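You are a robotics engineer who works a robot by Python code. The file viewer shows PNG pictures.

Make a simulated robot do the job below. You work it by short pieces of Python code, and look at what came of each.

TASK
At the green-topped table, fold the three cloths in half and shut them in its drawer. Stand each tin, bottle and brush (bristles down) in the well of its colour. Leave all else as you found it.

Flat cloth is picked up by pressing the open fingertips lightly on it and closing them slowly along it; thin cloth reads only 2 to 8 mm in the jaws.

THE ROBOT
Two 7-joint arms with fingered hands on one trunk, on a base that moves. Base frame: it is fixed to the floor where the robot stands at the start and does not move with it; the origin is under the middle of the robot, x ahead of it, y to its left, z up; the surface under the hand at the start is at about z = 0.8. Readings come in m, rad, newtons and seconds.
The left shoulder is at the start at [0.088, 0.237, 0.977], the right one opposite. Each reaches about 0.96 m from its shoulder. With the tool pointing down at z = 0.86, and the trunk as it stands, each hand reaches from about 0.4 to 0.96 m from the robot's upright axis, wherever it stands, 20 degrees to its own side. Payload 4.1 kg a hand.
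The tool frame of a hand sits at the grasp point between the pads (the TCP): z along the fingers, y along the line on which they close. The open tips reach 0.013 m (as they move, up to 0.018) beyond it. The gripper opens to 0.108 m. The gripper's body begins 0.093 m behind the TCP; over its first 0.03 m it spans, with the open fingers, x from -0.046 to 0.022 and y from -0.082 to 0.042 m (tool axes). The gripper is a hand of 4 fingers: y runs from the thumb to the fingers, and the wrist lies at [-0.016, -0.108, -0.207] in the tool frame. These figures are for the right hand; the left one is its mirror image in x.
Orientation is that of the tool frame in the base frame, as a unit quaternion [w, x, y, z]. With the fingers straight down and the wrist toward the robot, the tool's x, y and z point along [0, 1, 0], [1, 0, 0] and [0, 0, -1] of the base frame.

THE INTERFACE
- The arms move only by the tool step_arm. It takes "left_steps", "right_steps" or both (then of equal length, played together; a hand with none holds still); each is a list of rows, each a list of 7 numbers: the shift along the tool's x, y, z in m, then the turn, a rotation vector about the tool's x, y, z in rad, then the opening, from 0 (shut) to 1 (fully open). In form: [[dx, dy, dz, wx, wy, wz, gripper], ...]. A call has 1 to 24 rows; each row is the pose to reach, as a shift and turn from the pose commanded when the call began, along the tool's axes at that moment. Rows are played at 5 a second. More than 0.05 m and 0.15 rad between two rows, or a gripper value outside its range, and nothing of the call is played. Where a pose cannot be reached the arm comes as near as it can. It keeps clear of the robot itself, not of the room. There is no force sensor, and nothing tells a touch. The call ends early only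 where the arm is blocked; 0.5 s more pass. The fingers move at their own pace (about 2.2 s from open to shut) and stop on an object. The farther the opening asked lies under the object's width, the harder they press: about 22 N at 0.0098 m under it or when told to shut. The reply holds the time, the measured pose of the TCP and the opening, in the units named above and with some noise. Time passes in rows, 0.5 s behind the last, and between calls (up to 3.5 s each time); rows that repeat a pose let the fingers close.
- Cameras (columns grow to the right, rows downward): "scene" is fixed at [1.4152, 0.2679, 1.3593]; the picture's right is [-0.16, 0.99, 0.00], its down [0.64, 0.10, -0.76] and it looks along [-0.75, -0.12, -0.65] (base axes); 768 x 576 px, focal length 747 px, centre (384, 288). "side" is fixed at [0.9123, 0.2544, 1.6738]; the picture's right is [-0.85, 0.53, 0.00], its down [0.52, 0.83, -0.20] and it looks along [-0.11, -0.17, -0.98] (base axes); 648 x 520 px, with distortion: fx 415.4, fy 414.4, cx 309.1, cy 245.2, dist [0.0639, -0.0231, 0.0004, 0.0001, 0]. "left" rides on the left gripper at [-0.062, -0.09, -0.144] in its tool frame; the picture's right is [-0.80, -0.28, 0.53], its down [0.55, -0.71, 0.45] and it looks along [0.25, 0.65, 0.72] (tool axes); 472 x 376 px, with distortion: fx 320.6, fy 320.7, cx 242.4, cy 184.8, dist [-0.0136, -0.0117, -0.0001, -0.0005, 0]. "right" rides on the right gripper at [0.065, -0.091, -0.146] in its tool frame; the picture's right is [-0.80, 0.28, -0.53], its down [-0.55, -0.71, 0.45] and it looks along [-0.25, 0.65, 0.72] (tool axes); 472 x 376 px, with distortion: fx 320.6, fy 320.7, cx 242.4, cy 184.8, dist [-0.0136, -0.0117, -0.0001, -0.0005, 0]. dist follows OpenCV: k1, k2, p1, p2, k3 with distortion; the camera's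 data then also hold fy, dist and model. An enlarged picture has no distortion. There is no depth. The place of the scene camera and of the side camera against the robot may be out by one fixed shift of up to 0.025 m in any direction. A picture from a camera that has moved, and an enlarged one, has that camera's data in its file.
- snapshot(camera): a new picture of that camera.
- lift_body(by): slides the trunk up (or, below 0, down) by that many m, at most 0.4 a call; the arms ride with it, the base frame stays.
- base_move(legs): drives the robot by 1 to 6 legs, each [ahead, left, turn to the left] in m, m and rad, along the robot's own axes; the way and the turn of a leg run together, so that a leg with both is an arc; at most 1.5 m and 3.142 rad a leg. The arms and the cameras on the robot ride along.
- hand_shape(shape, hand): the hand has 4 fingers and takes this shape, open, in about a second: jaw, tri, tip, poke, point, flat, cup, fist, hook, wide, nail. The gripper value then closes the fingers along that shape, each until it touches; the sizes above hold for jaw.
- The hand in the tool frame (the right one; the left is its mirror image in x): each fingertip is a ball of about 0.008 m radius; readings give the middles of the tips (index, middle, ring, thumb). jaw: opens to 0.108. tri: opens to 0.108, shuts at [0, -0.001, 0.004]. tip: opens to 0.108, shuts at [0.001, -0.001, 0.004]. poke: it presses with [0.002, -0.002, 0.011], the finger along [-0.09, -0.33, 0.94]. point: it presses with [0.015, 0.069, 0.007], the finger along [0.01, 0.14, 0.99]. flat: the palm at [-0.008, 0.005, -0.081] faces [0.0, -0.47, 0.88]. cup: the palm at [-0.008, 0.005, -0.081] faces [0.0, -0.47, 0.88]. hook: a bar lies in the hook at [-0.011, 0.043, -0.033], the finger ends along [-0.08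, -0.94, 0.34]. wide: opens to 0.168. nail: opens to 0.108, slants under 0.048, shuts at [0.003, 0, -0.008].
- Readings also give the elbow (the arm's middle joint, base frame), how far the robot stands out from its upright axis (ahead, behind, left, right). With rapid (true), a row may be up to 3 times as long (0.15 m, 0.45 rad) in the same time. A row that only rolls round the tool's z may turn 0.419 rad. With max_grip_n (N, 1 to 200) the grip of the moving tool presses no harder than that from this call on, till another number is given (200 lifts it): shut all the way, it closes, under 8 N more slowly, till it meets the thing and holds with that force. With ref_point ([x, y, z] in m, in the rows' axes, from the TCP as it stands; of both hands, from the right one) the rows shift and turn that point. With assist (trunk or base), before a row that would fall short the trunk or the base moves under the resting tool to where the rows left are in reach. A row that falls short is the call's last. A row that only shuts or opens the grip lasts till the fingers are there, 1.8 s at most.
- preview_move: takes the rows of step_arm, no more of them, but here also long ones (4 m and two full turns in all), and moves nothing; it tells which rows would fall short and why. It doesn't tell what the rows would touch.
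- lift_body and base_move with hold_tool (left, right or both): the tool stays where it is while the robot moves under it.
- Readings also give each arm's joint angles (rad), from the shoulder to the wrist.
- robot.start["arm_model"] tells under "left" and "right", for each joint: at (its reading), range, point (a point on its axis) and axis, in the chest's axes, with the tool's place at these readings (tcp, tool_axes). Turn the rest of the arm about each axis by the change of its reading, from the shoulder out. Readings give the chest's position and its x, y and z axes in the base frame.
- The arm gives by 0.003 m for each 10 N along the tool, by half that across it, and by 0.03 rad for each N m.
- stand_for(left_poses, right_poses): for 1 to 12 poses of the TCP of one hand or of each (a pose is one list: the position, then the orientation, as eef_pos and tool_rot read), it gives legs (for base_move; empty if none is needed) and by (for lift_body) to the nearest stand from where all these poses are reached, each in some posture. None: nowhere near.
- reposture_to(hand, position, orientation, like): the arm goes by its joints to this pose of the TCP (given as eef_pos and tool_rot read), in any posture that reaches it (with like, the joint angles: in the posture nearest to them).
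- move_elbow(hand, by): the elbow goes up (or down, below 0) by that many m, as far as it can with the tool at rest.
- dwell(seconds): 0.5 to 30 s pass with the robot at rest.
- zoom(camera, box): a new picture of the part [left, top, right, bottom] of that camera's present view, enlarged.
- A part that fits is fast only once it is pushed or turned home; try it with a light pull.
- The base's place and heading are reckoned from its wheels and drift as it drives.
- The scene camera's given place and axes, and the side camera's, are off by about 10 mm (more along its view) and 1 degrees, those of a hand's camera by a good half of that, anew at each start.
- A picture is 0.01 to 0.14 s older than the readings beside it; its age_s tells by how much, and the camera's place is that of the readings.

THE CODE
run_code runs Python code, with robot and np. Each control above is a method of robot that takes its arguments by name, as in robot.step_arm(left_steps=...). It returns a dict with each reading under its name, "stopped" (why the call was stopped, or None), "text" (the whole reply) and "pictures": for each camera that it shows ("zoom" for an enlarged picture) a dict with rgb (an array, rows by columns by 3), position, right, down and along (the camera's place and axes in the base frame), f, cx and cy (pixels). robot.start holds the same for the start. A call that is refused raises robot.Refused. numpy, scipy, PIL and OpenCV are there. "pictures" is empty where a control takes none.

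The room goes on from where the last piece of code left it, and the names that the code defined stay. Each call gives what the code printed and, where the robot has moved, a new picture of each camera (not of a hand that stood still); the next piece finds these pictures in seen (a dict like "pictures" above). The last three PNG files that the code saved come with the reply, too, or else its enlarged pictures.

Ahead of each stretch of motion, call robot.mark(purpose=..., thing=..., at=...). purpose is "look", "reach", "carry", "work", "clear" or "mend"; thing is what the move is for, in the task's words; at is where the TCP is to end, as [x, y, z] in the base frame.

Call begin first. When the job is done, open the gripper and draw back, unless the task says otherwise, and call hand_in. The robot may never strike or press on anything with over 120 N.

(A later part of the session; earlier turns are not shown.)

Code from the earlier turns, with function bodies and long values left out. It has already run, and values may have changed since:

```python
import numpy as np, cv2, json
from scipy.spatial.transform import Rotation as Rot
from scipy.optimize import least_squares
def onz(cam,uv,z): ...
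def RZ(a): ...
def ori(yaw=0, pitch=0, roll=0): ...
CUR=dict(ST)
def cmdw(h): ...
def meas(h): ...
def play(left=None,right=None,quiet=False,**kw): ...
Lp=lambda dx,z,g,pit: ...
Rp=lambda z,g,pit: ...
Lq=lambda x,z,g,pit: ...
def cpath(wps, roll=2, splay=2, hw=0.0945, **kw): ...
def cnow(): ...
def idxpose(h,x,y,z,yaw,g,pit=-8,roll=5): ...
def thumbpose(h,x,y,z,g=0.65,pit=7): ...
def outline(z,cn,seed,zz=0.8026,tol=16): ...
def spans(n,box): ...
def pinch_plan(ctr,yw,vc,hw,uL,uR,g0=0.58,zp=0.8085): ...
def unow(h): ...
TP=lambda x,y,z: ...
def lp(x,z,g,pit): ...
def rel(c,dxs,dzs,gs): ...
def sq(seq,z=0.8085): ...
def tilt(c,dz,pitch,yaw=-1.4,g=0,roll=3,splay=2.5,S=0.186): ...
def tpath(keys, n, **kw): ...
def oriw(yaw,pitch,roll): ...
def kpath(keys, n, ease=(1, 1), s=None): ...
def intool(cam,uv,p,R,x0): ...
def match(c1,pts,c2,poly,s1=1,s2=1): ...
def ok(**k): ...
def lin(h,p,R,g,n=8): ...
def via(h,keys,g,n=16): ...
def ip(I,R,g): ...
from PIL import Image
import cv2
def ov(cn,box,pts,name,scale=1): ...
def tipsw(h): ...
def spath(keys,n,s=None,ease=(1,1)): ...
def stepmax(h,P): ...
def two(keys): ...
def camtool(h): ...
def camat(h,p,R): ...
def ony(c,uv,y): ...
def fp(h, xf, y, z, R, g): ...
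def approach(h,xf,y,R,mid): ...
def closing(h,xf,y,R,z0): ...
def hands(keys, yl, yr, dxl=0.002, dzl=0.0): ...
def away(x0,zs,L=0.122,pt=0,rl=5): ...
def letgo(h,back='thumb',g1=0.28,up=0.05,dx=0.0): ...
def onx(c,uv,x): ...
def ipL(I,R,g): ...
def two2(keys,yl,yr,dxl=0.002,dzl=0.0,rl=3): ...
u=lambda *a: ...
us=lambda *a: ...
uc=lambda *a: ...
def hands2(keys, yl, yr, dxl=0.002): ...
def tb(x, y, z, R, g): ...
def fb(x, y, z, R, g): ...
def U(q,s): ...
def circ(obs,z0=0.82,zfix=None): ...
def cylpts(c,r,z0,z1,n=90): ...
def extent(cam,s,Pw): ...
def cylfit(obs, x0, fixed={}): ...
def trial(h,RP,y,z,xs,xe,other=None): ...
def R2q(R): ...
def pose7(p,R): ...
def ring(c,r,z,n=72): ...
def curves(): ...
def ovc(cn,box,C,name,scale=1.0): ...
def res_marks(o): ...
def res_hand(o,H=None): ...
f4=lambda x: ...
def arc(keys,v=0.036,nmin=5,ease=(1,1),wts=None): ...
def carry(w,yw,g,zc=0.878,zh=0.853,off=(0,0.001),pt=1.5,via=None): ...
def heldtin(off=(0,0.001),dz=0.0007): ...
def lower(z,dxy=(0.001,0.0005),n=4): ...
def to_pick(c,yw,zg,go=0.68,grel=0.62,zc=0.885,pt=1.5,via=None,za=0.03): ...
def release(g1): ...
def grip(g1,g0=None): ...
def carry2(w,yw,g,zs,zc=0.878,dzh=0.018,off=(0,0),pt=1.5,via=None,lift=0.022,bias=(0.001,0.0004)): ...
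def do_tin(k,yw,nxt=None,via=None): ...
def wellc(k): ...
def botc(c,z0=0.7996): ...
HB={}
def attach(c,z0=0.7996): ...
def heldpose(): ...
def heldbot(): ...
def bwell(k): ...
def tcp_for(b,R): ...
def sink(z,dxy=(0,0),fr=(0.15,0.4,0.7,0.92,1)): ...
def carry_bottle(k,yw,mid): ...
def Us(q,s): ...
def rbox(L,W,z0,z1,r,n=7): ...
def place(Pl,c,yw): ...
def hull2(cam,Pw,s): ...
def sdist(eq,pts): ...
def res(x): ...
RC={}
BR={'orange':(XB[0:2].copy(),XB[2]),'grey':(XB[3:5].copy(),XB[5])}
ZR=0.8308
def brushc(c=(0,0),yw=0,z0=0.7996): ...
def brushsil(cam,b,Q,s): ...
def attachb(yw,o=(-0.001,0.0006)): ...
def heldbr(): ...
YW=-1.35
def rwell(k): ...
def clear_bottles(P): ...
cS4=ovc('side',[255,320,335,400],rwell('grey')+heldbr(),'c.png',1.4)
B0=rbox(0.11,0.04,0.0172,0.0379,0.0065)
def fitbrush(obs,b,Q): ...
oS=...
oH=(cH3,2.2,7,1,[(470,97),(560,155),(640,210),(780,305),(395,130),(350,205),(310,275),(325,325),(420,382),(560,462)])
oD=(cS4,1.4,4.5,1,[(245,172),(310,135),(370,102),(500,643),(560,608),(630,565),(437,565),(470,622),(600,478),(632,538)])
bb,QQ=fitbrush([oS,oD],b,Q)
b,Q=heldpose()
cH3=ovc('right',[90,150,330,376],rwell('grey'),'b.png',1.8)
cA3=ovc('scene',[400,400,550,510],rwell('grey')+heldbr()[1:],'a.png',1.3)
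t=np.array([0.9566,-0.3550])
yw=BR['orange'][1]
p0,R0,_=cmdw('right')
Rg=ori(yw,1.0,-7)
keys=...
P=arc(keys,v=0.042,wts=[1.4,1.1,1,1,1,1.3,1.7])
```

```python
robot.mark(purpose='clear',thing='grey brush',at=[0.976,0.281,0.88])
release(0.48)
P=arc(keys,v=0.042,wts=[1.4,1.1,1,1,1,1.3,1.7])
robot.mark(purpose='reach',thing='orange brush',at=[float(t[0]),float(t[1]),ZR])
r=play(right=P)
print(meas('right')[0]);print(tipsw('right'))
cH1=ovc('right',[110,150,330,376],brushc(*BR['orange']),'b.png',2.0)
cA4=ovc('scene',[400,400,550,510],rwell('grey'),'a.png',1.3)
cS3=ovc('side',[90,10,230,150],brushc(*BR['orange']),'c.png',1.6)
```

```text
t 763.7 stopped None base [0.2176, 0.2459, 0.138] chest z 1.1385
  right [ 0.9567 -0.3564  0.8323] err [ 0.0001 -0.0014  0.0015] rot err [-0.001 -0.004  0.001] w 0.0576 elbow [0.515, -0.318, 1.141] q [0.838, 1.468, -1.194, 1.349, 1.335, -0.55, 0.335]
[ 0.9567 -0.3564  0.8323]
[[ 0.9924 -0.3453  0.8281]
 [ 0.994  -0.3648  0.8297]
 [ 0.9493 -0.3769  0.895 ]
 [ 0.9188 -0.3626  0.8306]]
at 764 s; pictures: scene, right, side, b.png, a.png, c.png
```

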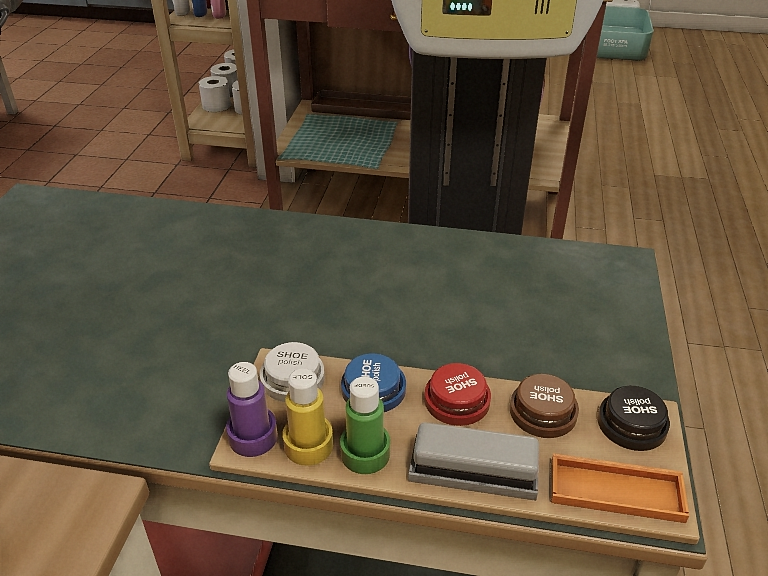

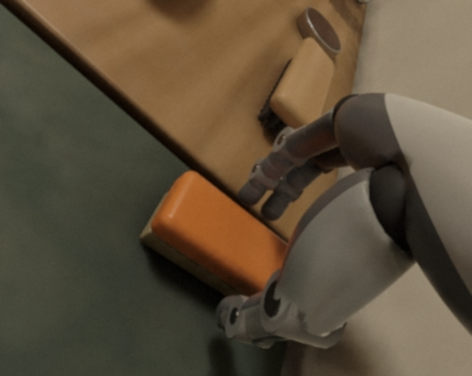

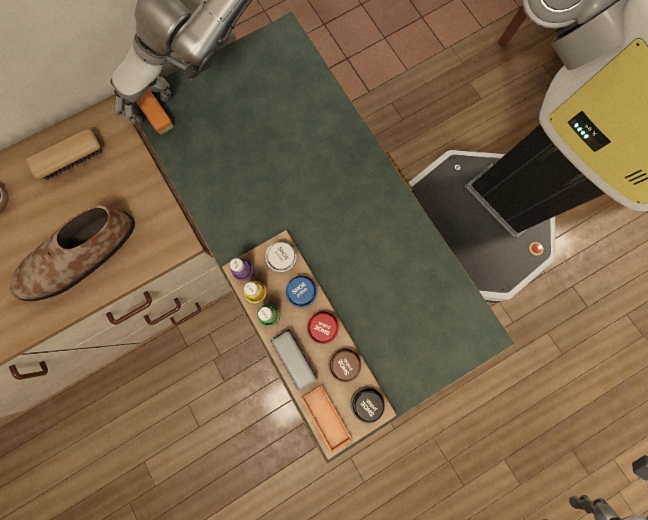

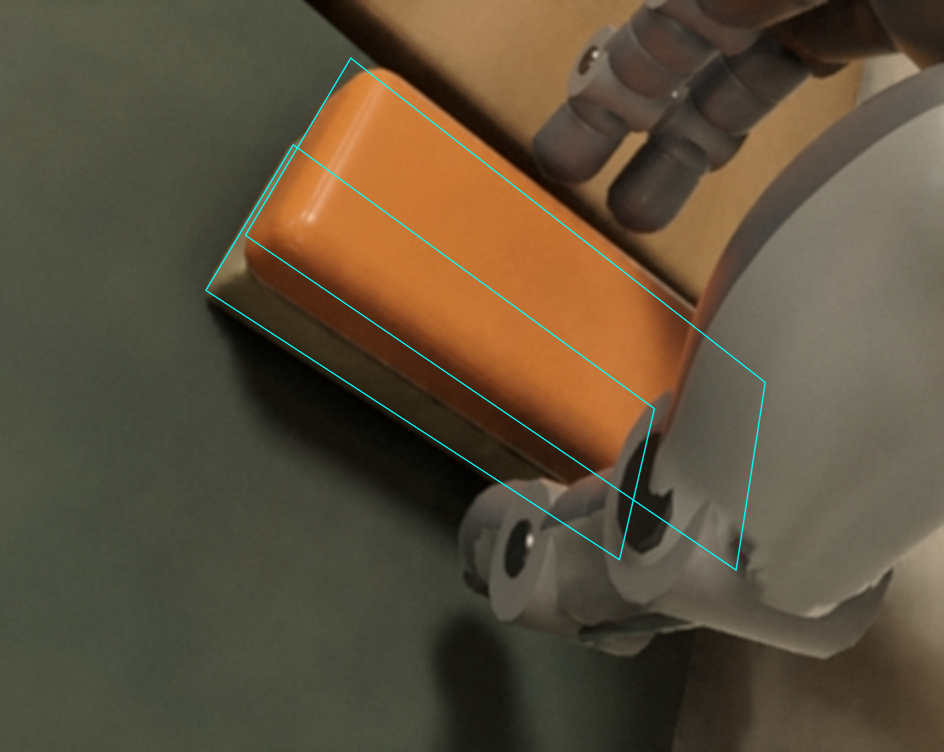

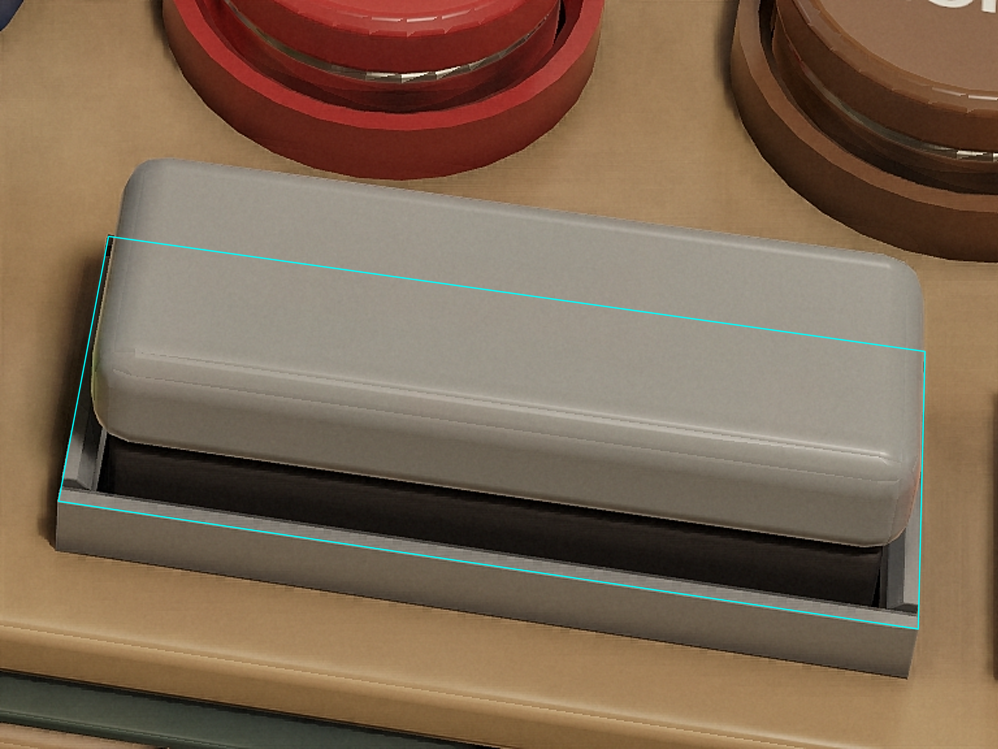

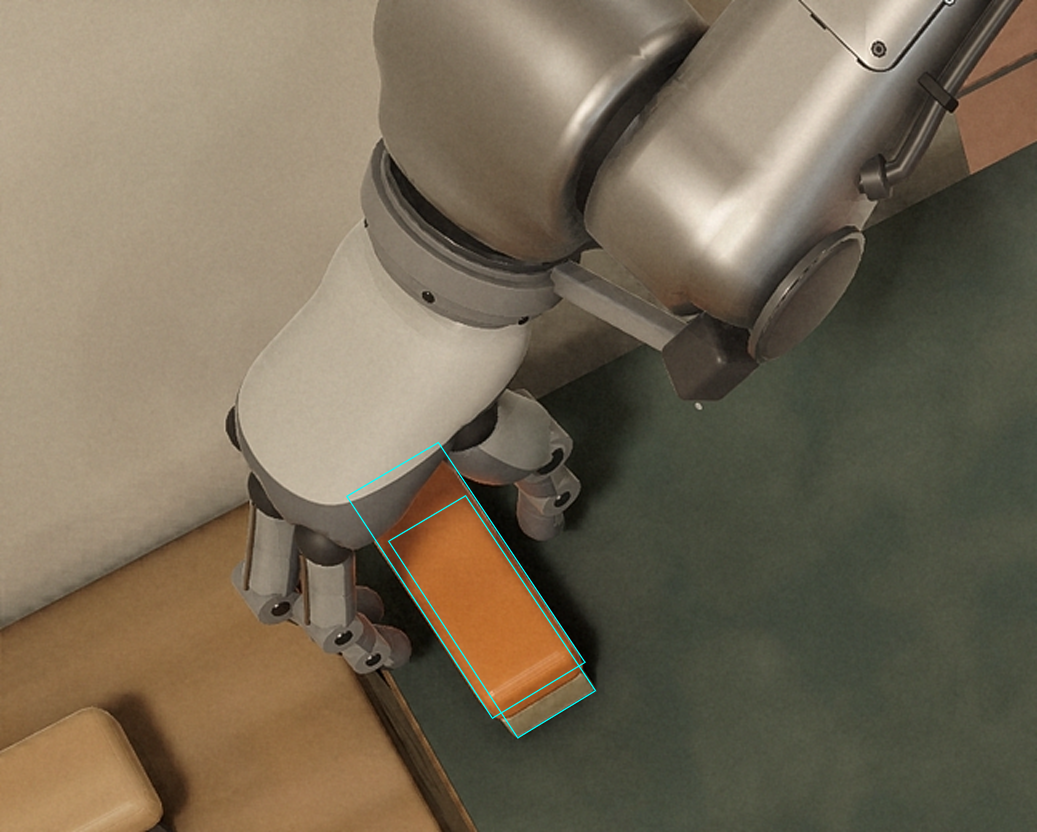

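```python
p,R,g=cmdw('right');e=p+[0,0,-0.0015]
r=play(right=[(e,R,g+(0.27-g)*f) for f in (0.35,0.7,1,1)]);print(CUR['right_fingertips']);print(tipsw('right'))
attachb(BR['orange'][1],o=(-0.0002,0.0006))
cH2=ovc('right',[110,150,330,376],heldbr(),'b.png',1.8)
cS3=ovc('side',[110,60,200,150],brushc(*BR['orange']),'c.png',1.2)
p0,R0,g=cmdw('right')
Rw=RZ(np.radians(YW))@HB['Q'].T
h=tcp_for([*(RC['orange']+[0.0008,0.0]),0.8285],Rw)
keys=[((p0[0]-0.001,p0[1]+0.004,p0[2]+0.022),R0,g),((0.944,-0.29,0.876),R0,g),((0.885,-0.03,0.893),Rw,g),((0.878,0.12,0.895),Rw,g),((0.892,0.25,0.898),Rw,g),((0.945,0.365,0.896),Rw,g),((h[0]-0.006,h[1]-0.003,0.876),Rw,g),(h,Rw,g)]
P=arc(keys,v=0.043,wts=[1.6,1.1,1,1,1,1,1.3,2.0])
print(len(P),ok(right=P[:24]),clear_bottles(P));print(np.round([p[0] for p in P],3))
```

```text
t 766.0 stopped None base [0.2176, 0.2459, 0.138] chest z 1.1385
  right [ 0.9566 -0.3557  0.8307] err [-0.     -0.0007  0.0014] rot err [-0.001 -0.004  0.001] w 0.0374 elbow [0.515, -0.318, 1.14] q [0.834, 1.466, -1.194, 1.349, 1.332, -0.548, 0.337]
[[0.0097, 0.0261, 0.0044], [-0.0101, 0.0257, 0.004], [-0.027, -0.0066, -0.0689], [-0.002, -0.0246, 0.0026]]
[[ 0.9824 -0.3456  0.8257]
 [ 0.9827 -0.3652  0.8285]
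 [ 0.9492 -0.3743  0.9022]
 [ 0.9321 -0.359   0.8278]]
in hand [0.0032 0.     0.031 ]
23 OK 0.019514627607135467
[[ 0.956 -0.354  0.841]
 [ 0.954 -0.345  0.858]
 [ 0.947 -0.308  0.873]
 [ 0.939 -0.269  0.879]
 [ 0.929 -0.23   0.883]
 [ 0.918 -0.19   0.886]
 [ 0.907 -0.149  0.889]
 [ 0.897 -0.107  0.891]
 [ 0.889 -0.066  0.892]
 [ 0.885 -0.024  0.893]
 [ 0.882  0.017  0.894]
 [ 0.879  0.059  0.894]
 [ 0.878  0.1    0.895]
 [ 0.879  0.142  0.895]
 [ 0.882  0.184  0.897]
 [ 0.888  0.225  0.898]
 [ 0.896  0.265  0.898]
 [ 0.912  0.306  0.898]
 [ 0.932  0.343  0.897]
 [ 0.951  0.375  0.894]
 [ 0.969  0.402  0.881]
 [ 0.977  0.408  0.868]
 [ 0.979  0.409  0.86 ]]
at 766 s; pictures: scene, right, side, b.png, c.png
```

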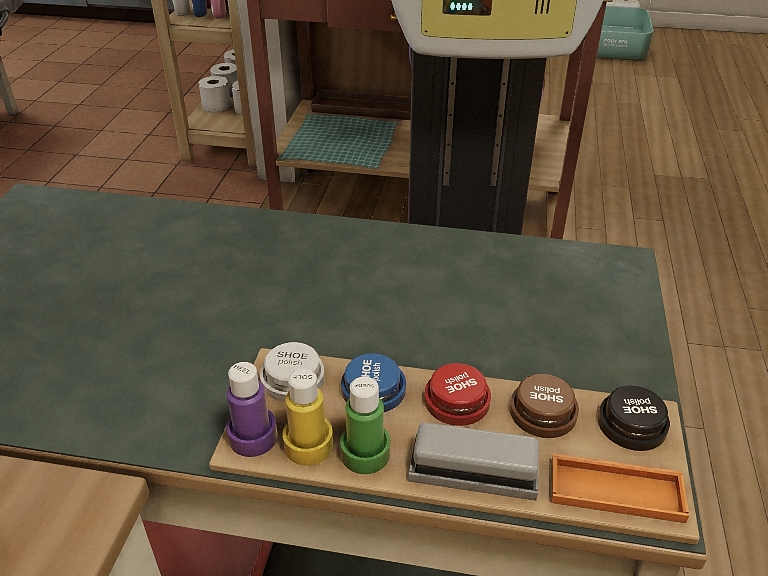

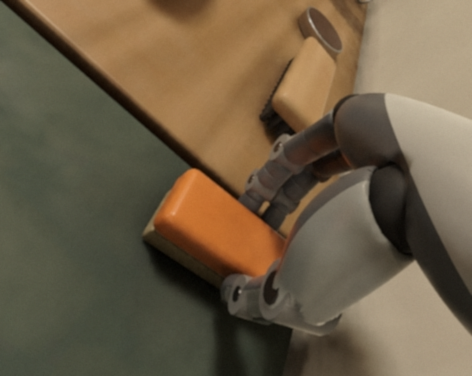

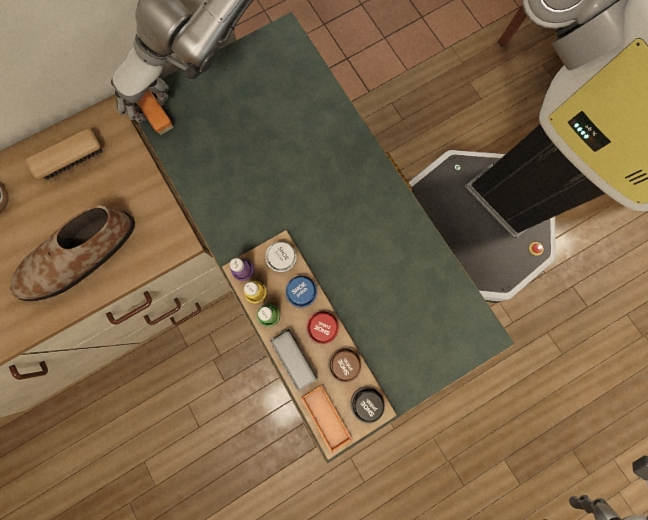

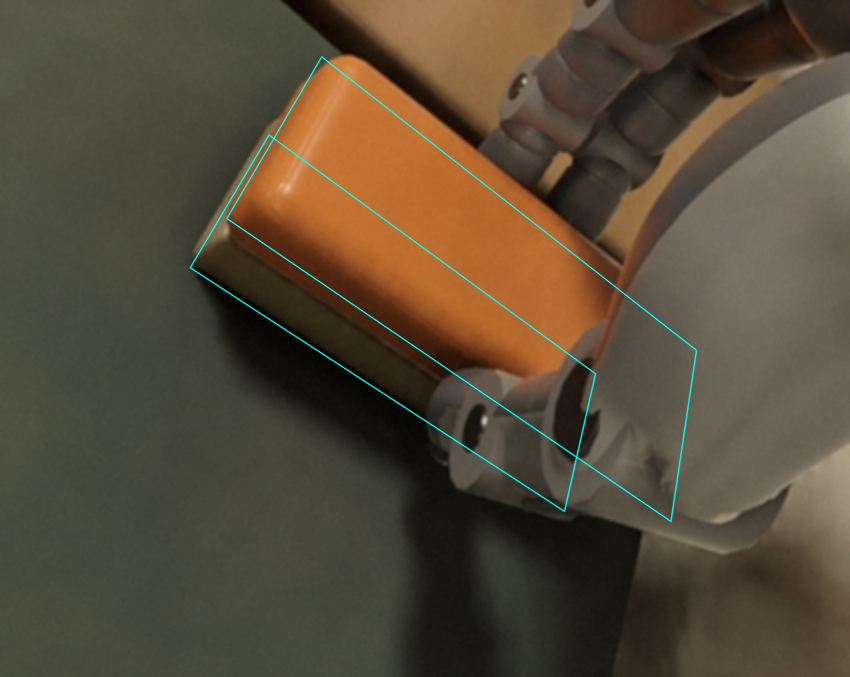

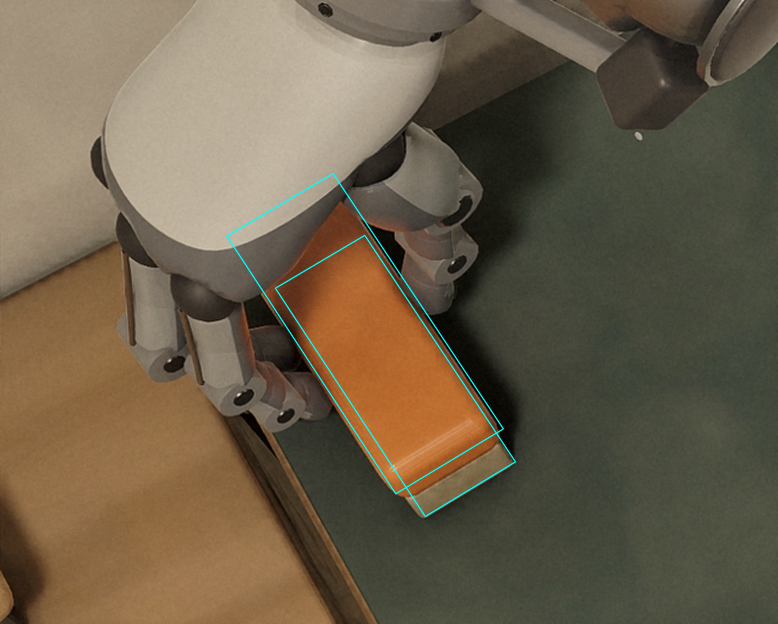

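```python
keys=[((p0[0]-0.001,p0[1]+0.004,p0[2]+0.022),R0,g),((0.944,-0.29,0.876),R0,g),((0.885,-0.03,0.893),Rw,g),((0.878,0.12,0.896),Rw,g),((0.888,0.25,0.899),Rw,g),((0.936,0.378,0.898),Rw,g),((h[0]-0.009,h[1]-0.001,0.881),Rw,g),(h,Rw,g)]
P=arc(keys,v=0.043,wts=[1.6,1.1,1,1,1,1,1.3,1.9])
print(len(P),ok(right=P[:24]),clear_bottles(P));print(np.round([p[0] for p in P[-7:]],3))
assert len(P)<=24
robot.mark(purpose='carry',thing='orange brush',at=[float(h[0]),float(h[1]),0.8435])
r=play(right=P)
b,Q=heldpose();print(b,RC['orange'],np.degrees(Rot.from_matrix(Q).as_rotvec()))
cH3=ovc('right',[90,150,330,376],rwell('orange')+heldbr(),'b.png',2.2)
cA3=ovc('scene',[545,420,705,535],rwell('orange')+heldbr(),'a.png',1.5)
cS4=ovc('side',[290,380,370,460],rwell('orange')+heldbr(),'c.png',1.4)
```

```text
23 OK 0.022001653181896952
[[0.893 0.275 0.899]
 [0.906 0.319 0.899]
 [0.924 0.358 0.898]
 [0.944 0.387 0.896]
 [0.968 0.407 0.883]
 [0.977 0.409 0.869]
 [0.979 0.409 0.86 ]]
t 771.8 stopped None base [0.2176, 0.2459, 0.138] chest z 1.1379
  right [0.9792 0.4085 0.8604] err [-0.0002 -0.0002  0.0008] rot err [-0.002 -0.001  0.003] w 0.0358 elbow [0.7, 0.114, 1.078] q [1.389, 0.215, -1.346, 1.152, 0.726, -1.417, 1.407]
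[0.9799 0.4078 0.8293] [0.9793 0.408 ] [-0.126 -0.048 -1.161]
at 772 s; pictures: scene, right, side, b.png, a.png, c.png
```

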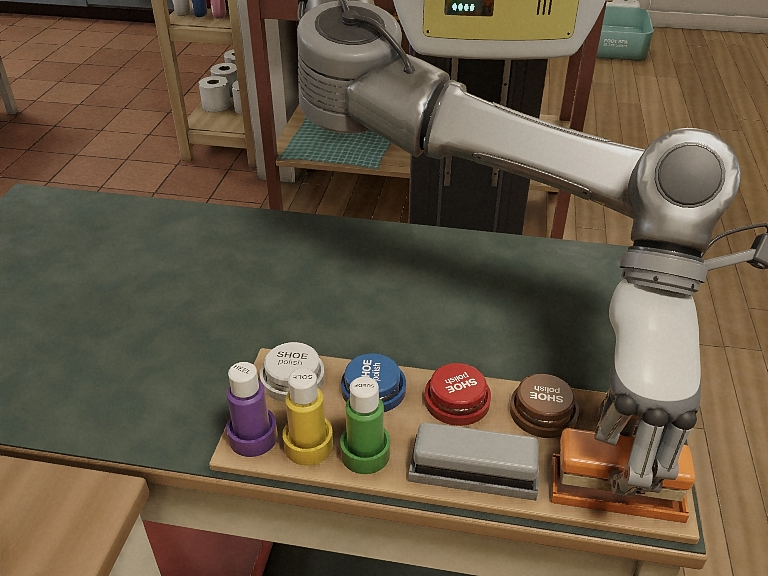

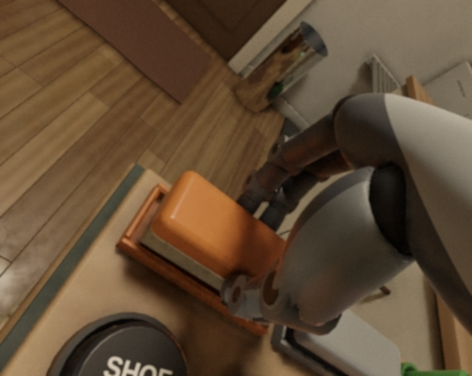

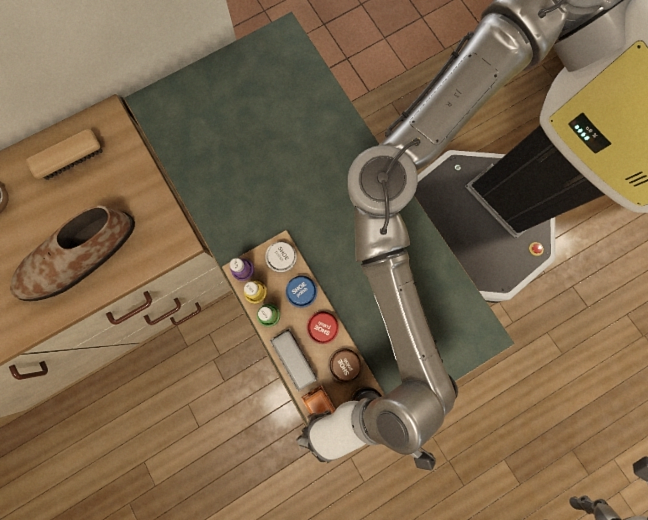

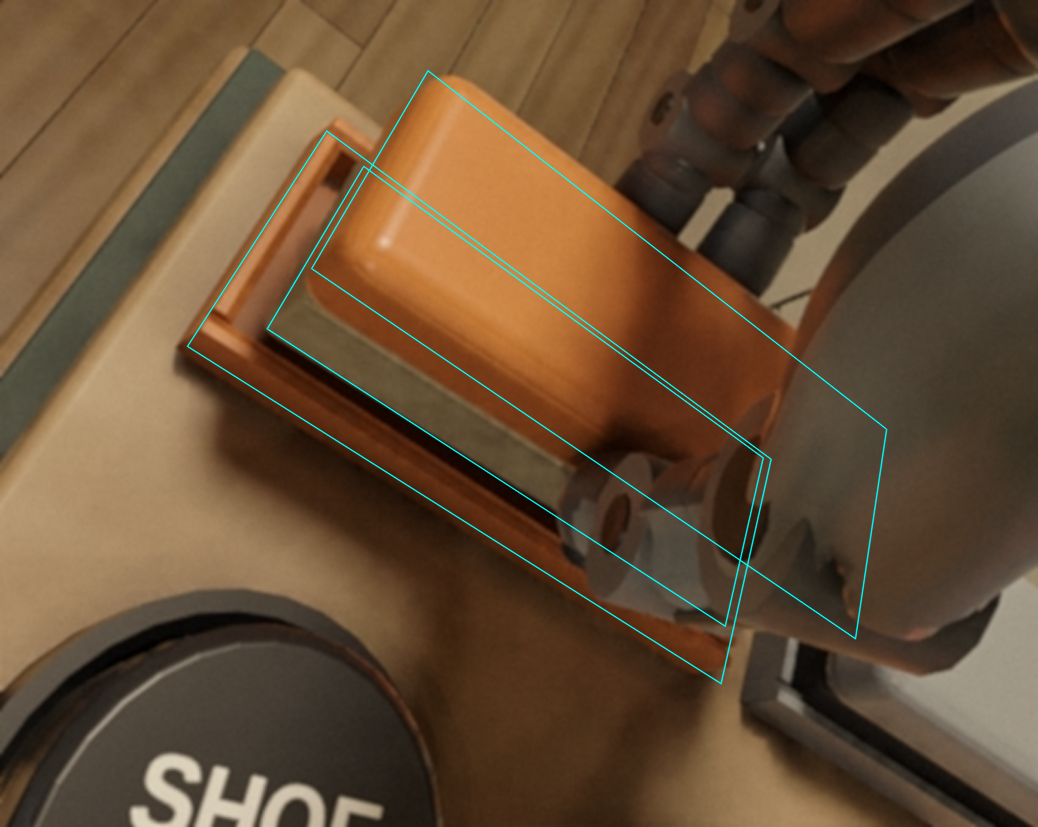

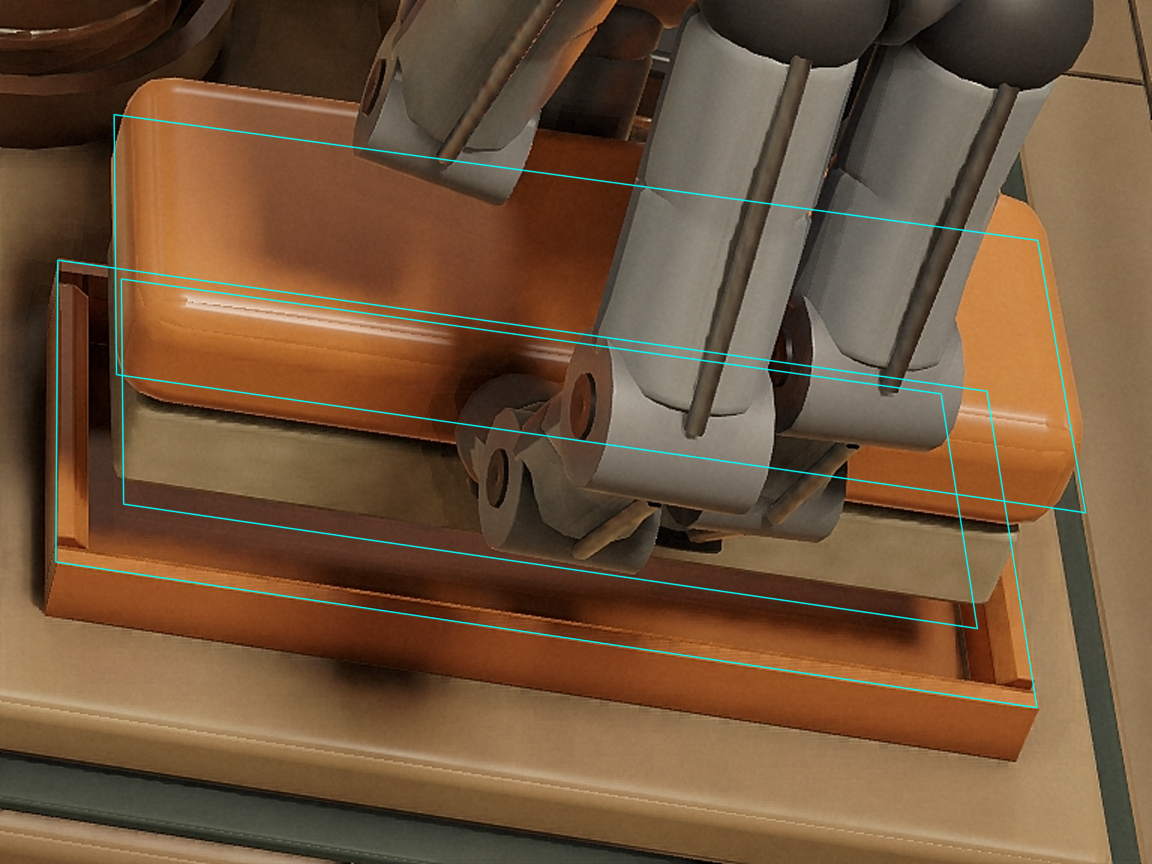

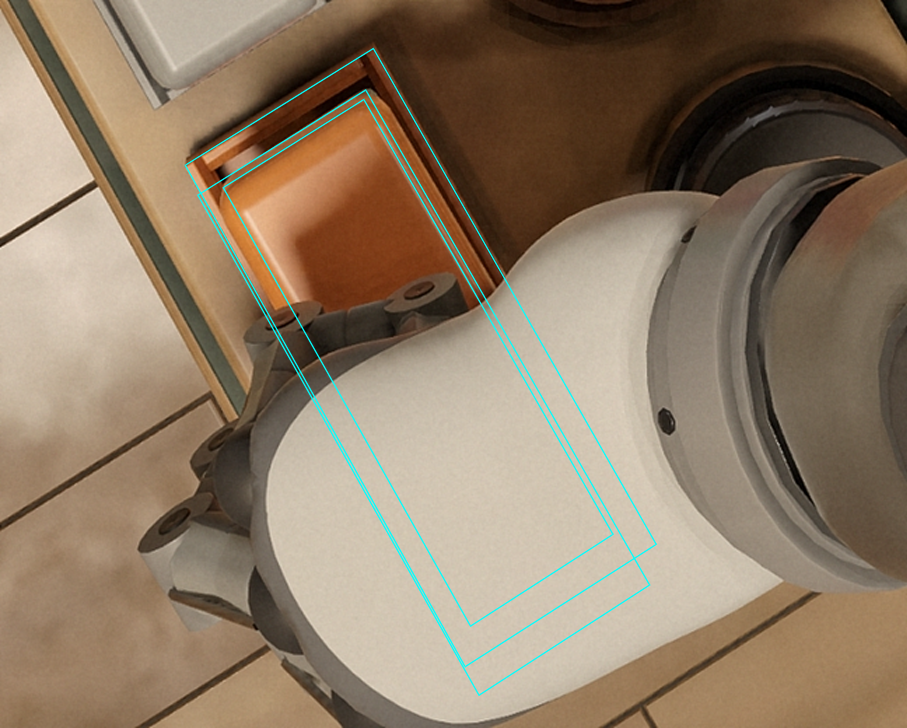

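```python
print('bristle front edge',np.round(onz(cA3,Us([(113,476),(993,603)],1.5),0.829),4))
r=sink(0.8426,(0.0010,0.0001))
b,Q=heldpose();print(b,np.degrees(Rot.from_matrix(Q).as_rotvec()))
cH3=ovc('right',[90,150,330,376],rwell('orange'),'b.png',1.8)
cA3=ovc('scene',[545,420,705,535],rwell('orange')+heldbr()[1:],'a.png',1.3)
```

```text
bristle front edge [[0.9919 0.3564 0.829 ]
 [0.9941 0.4599 0.829 ]]
t 773.3 stopped None base [0.2177, 0.2459, 0.138] chest z 1.1379
  right [0.9804 0.4089 0.8435] err [-0.      0.0001  0.0009] rot err [-0.001 -0.002  0.002] w 0.0349 elbow [0.697, 0.117, 1.068] q [1.368, 0.199, -1.356, 1.122, 0.709, -1.391, 1.408]
[0.9811 0.4082 0.8124] [-0.0395 -0.1333 -1.2355]
at 773 s; pictures: scene, right, side, b.png, a.png
```

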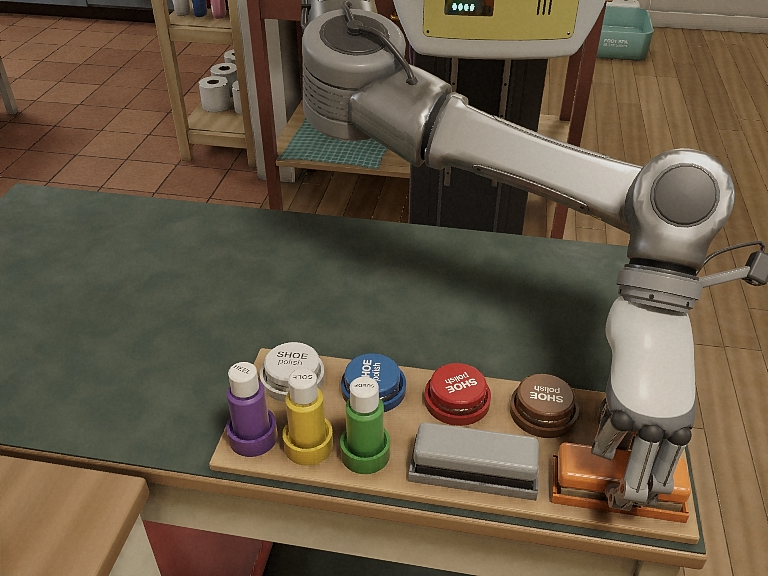

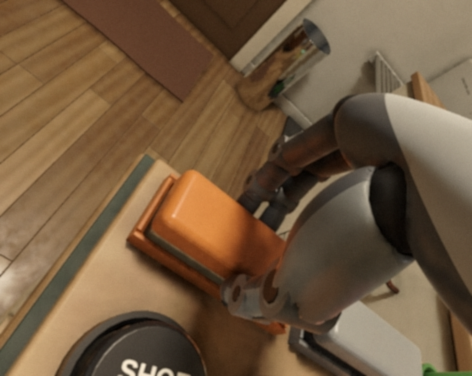

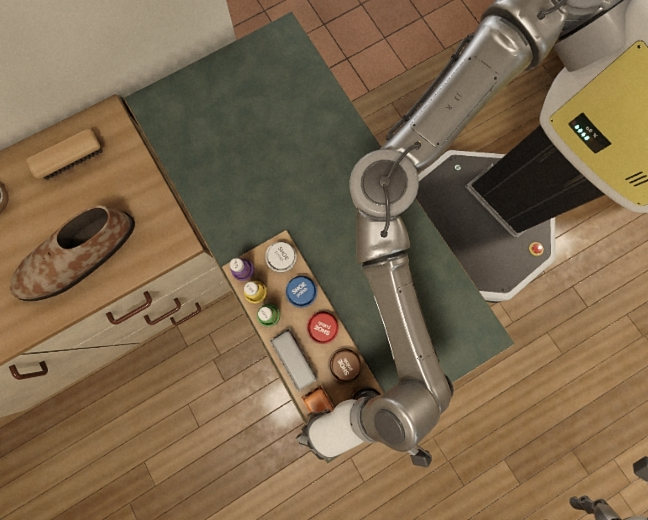

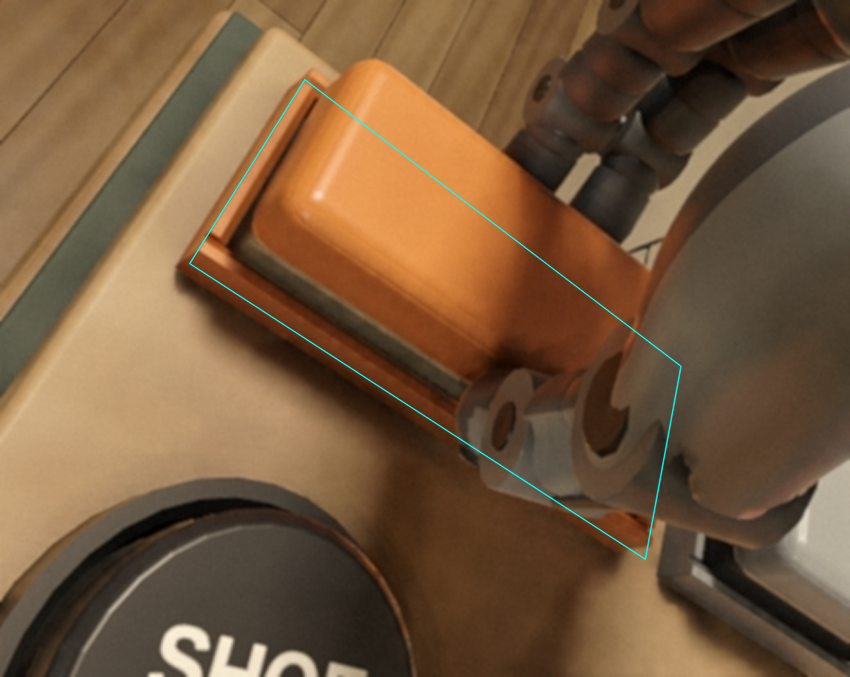

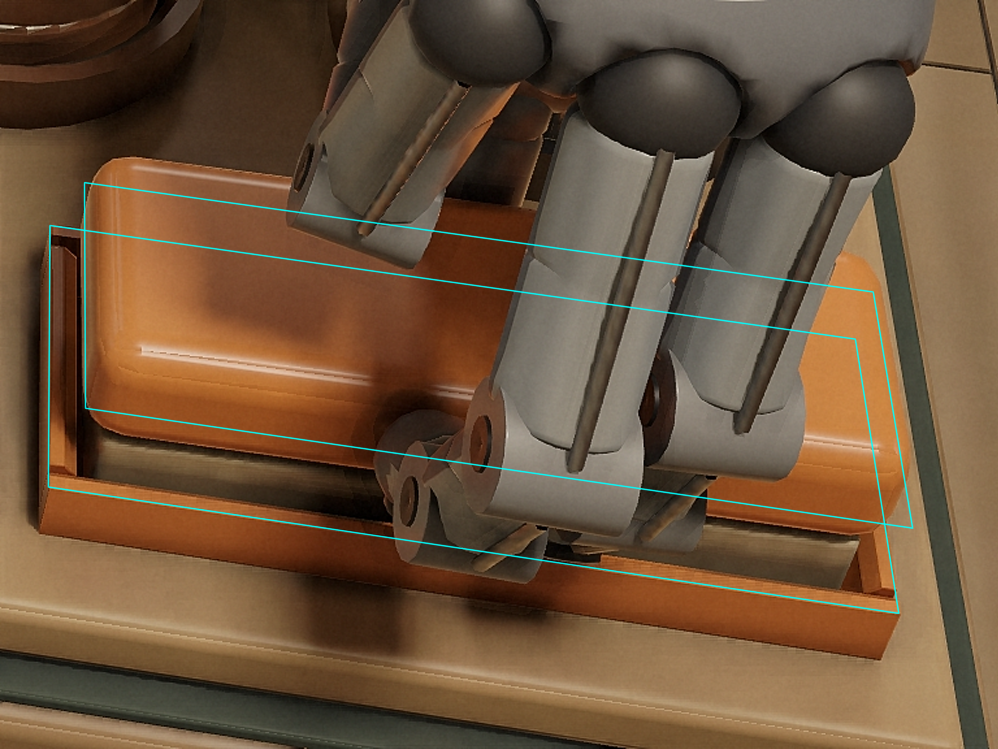

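```python
p0,R0,g=cmdw('right');print(p0,g,meas('right')[0])
assert abs(g-0.27)<0.01 and abs(p0[2]-0.8426)<0.002
end=[0.80,0.20,0.985]
keys=[((p0[0],p0[1],p0[2]+0.028),R0,0.54),((0.962,0.395,0.918),ori(0,1,-6),0.68),((0.885,0.31,0.968),ori(4,1,-3),0.9),(end,ori(8,1,0),1.0)]
P=arc(keys,v=0.040,wts=[1.4,1.1,1,1]);chk=ok(right=P);print(len(P),chk)
assert chk=='OK'
robot.mark(purpose='clear',thing='orange brush',at=end)
release(0.48)
P=arc(keys,v=0.040,wts=[1.4,1.1,1,1])
r=play(right=P)
cF1=ovc('scene',[545,420,705,535],[],'a.png',1.3)
cF2=ovc('scene',[200,320,710,550],[],'b.png',1.7)
cF3=ovc('side',[210,225,410,465],[],'c.png',1.8)
```

```text
[0.9804 0.4088 0.8426] 0.27 [0.9804 0.4089 0.8435]
11 OK
t 777.9 stopped None base [0.2176, 0.2459, 0.138] chest z 1.1391
  right [0.7993 0.1996 0.9856] err [-0.0007 -0.0004  0.0006] rot err [ 0.002 -0.005 -0.   ] w 0.1056 elbow [0.665, -0.169, 1.116] q [1.194, 0.956, -1.049, 2.374, 0.864, -1.684, 1.543]
at 778 s; pictures: scene, right, side, a.png, b.png, c.png
```

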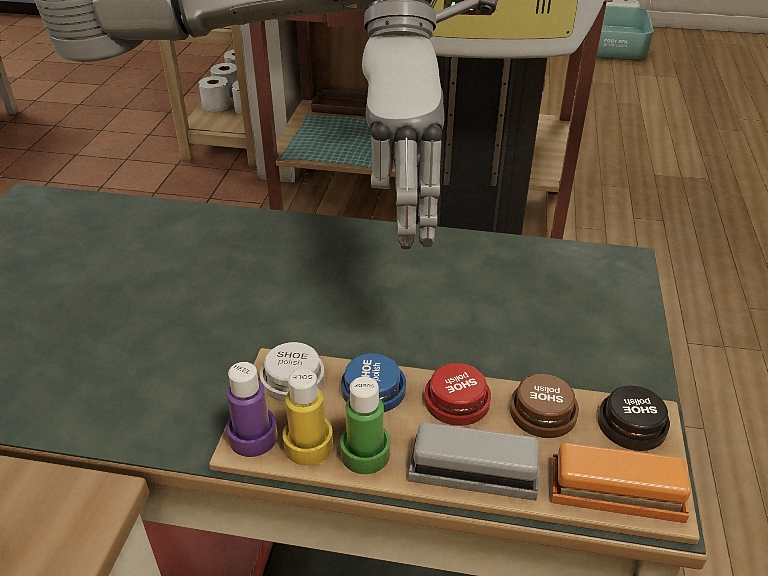

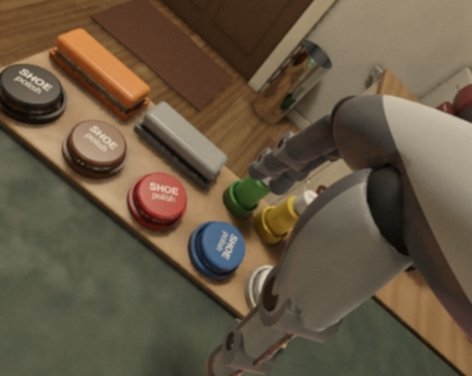

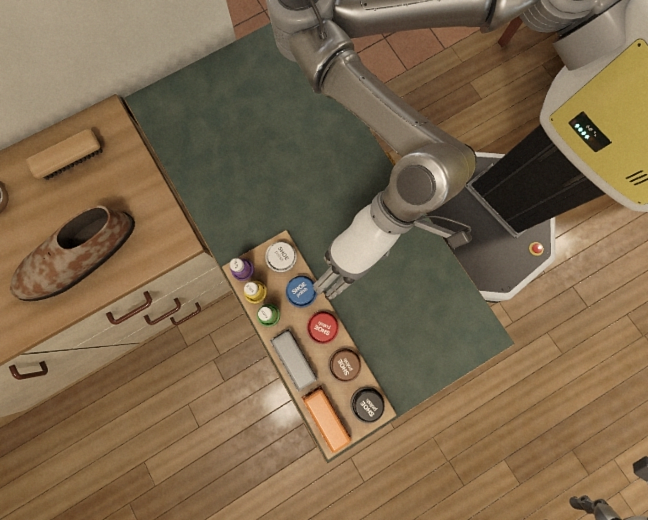

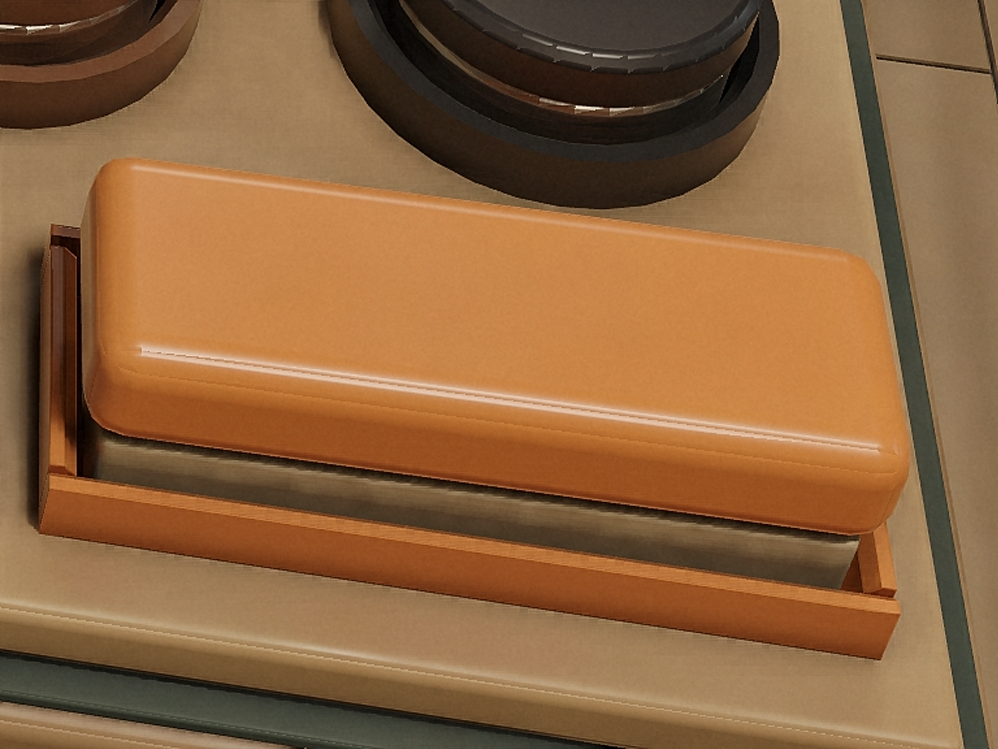

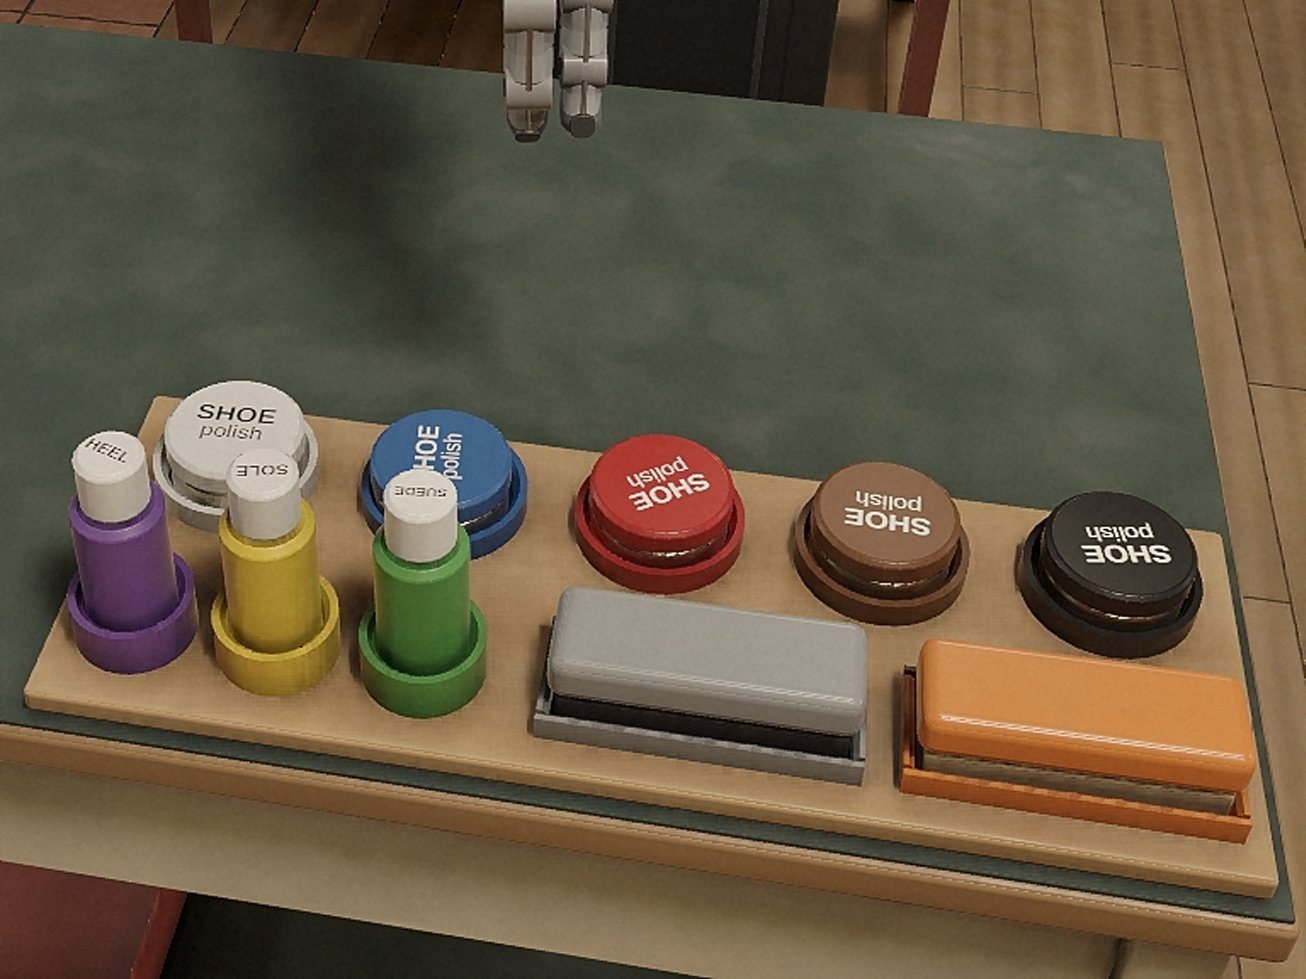

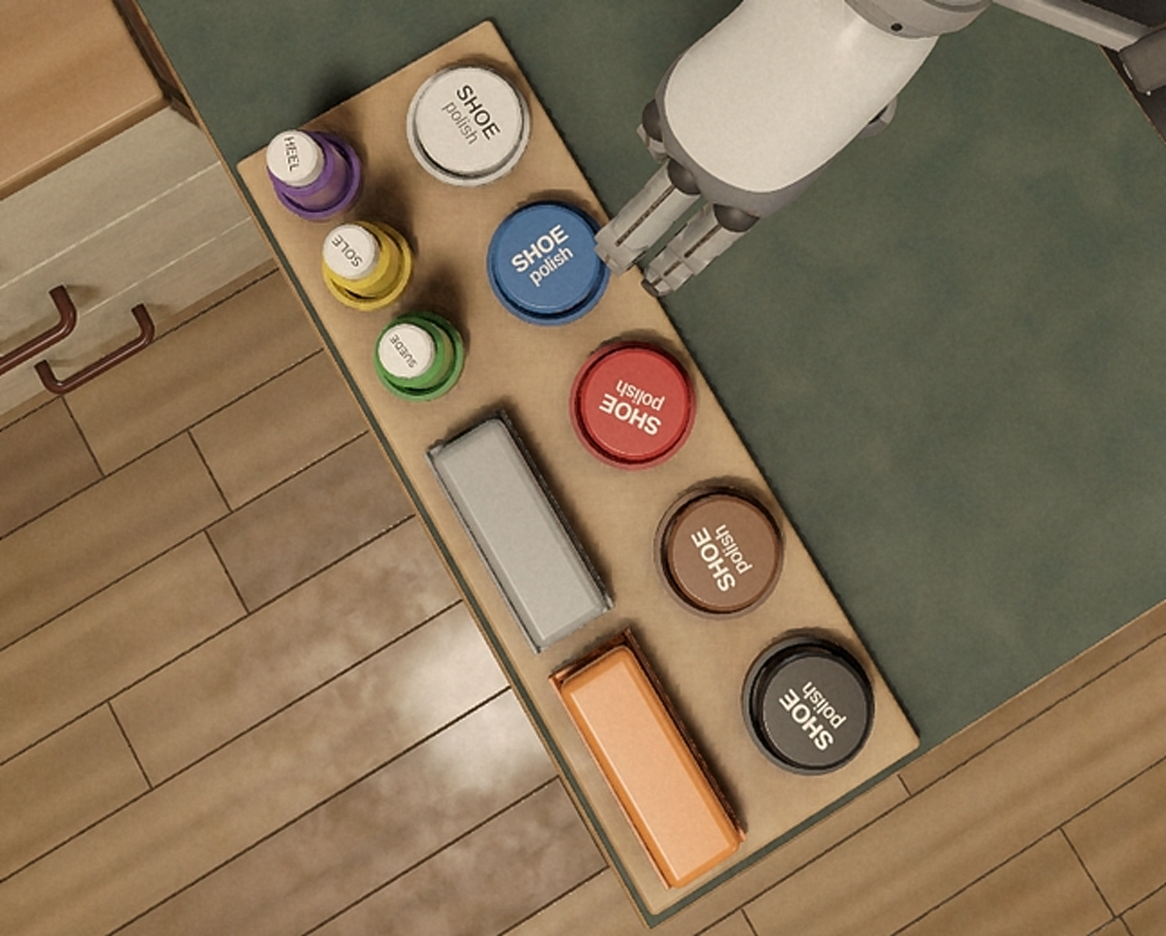

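```python
S=robot.start['pictures']
n1=robot.snapshot(camera='side')['pictures']['side']['rgb'];n2=robot.snapshot(camera='scene')['pictures']['scene']['rgb']
Image.fromarray(np.hstack([S['side']['rgb'],n1])).save('/tmp/a.png')
Image.fromarray(np.hstack([S['scene']['rgb'],n2])).save('/tmp/b.png')
n3=robot.snapshot(camera='left')['pictures']['left']['rgb'];Image.fromarray(cv2.resize(n3,None,fx=2,fy=2)).save('/tmp/c.png')
print(meas('left')[0],meas('right')[0])
```

```text
[0.7265 0.7168 0.9193] [0.7993 0.1996 0.9856]
at 778 s; pictures: a.png, b.png, c.png
```

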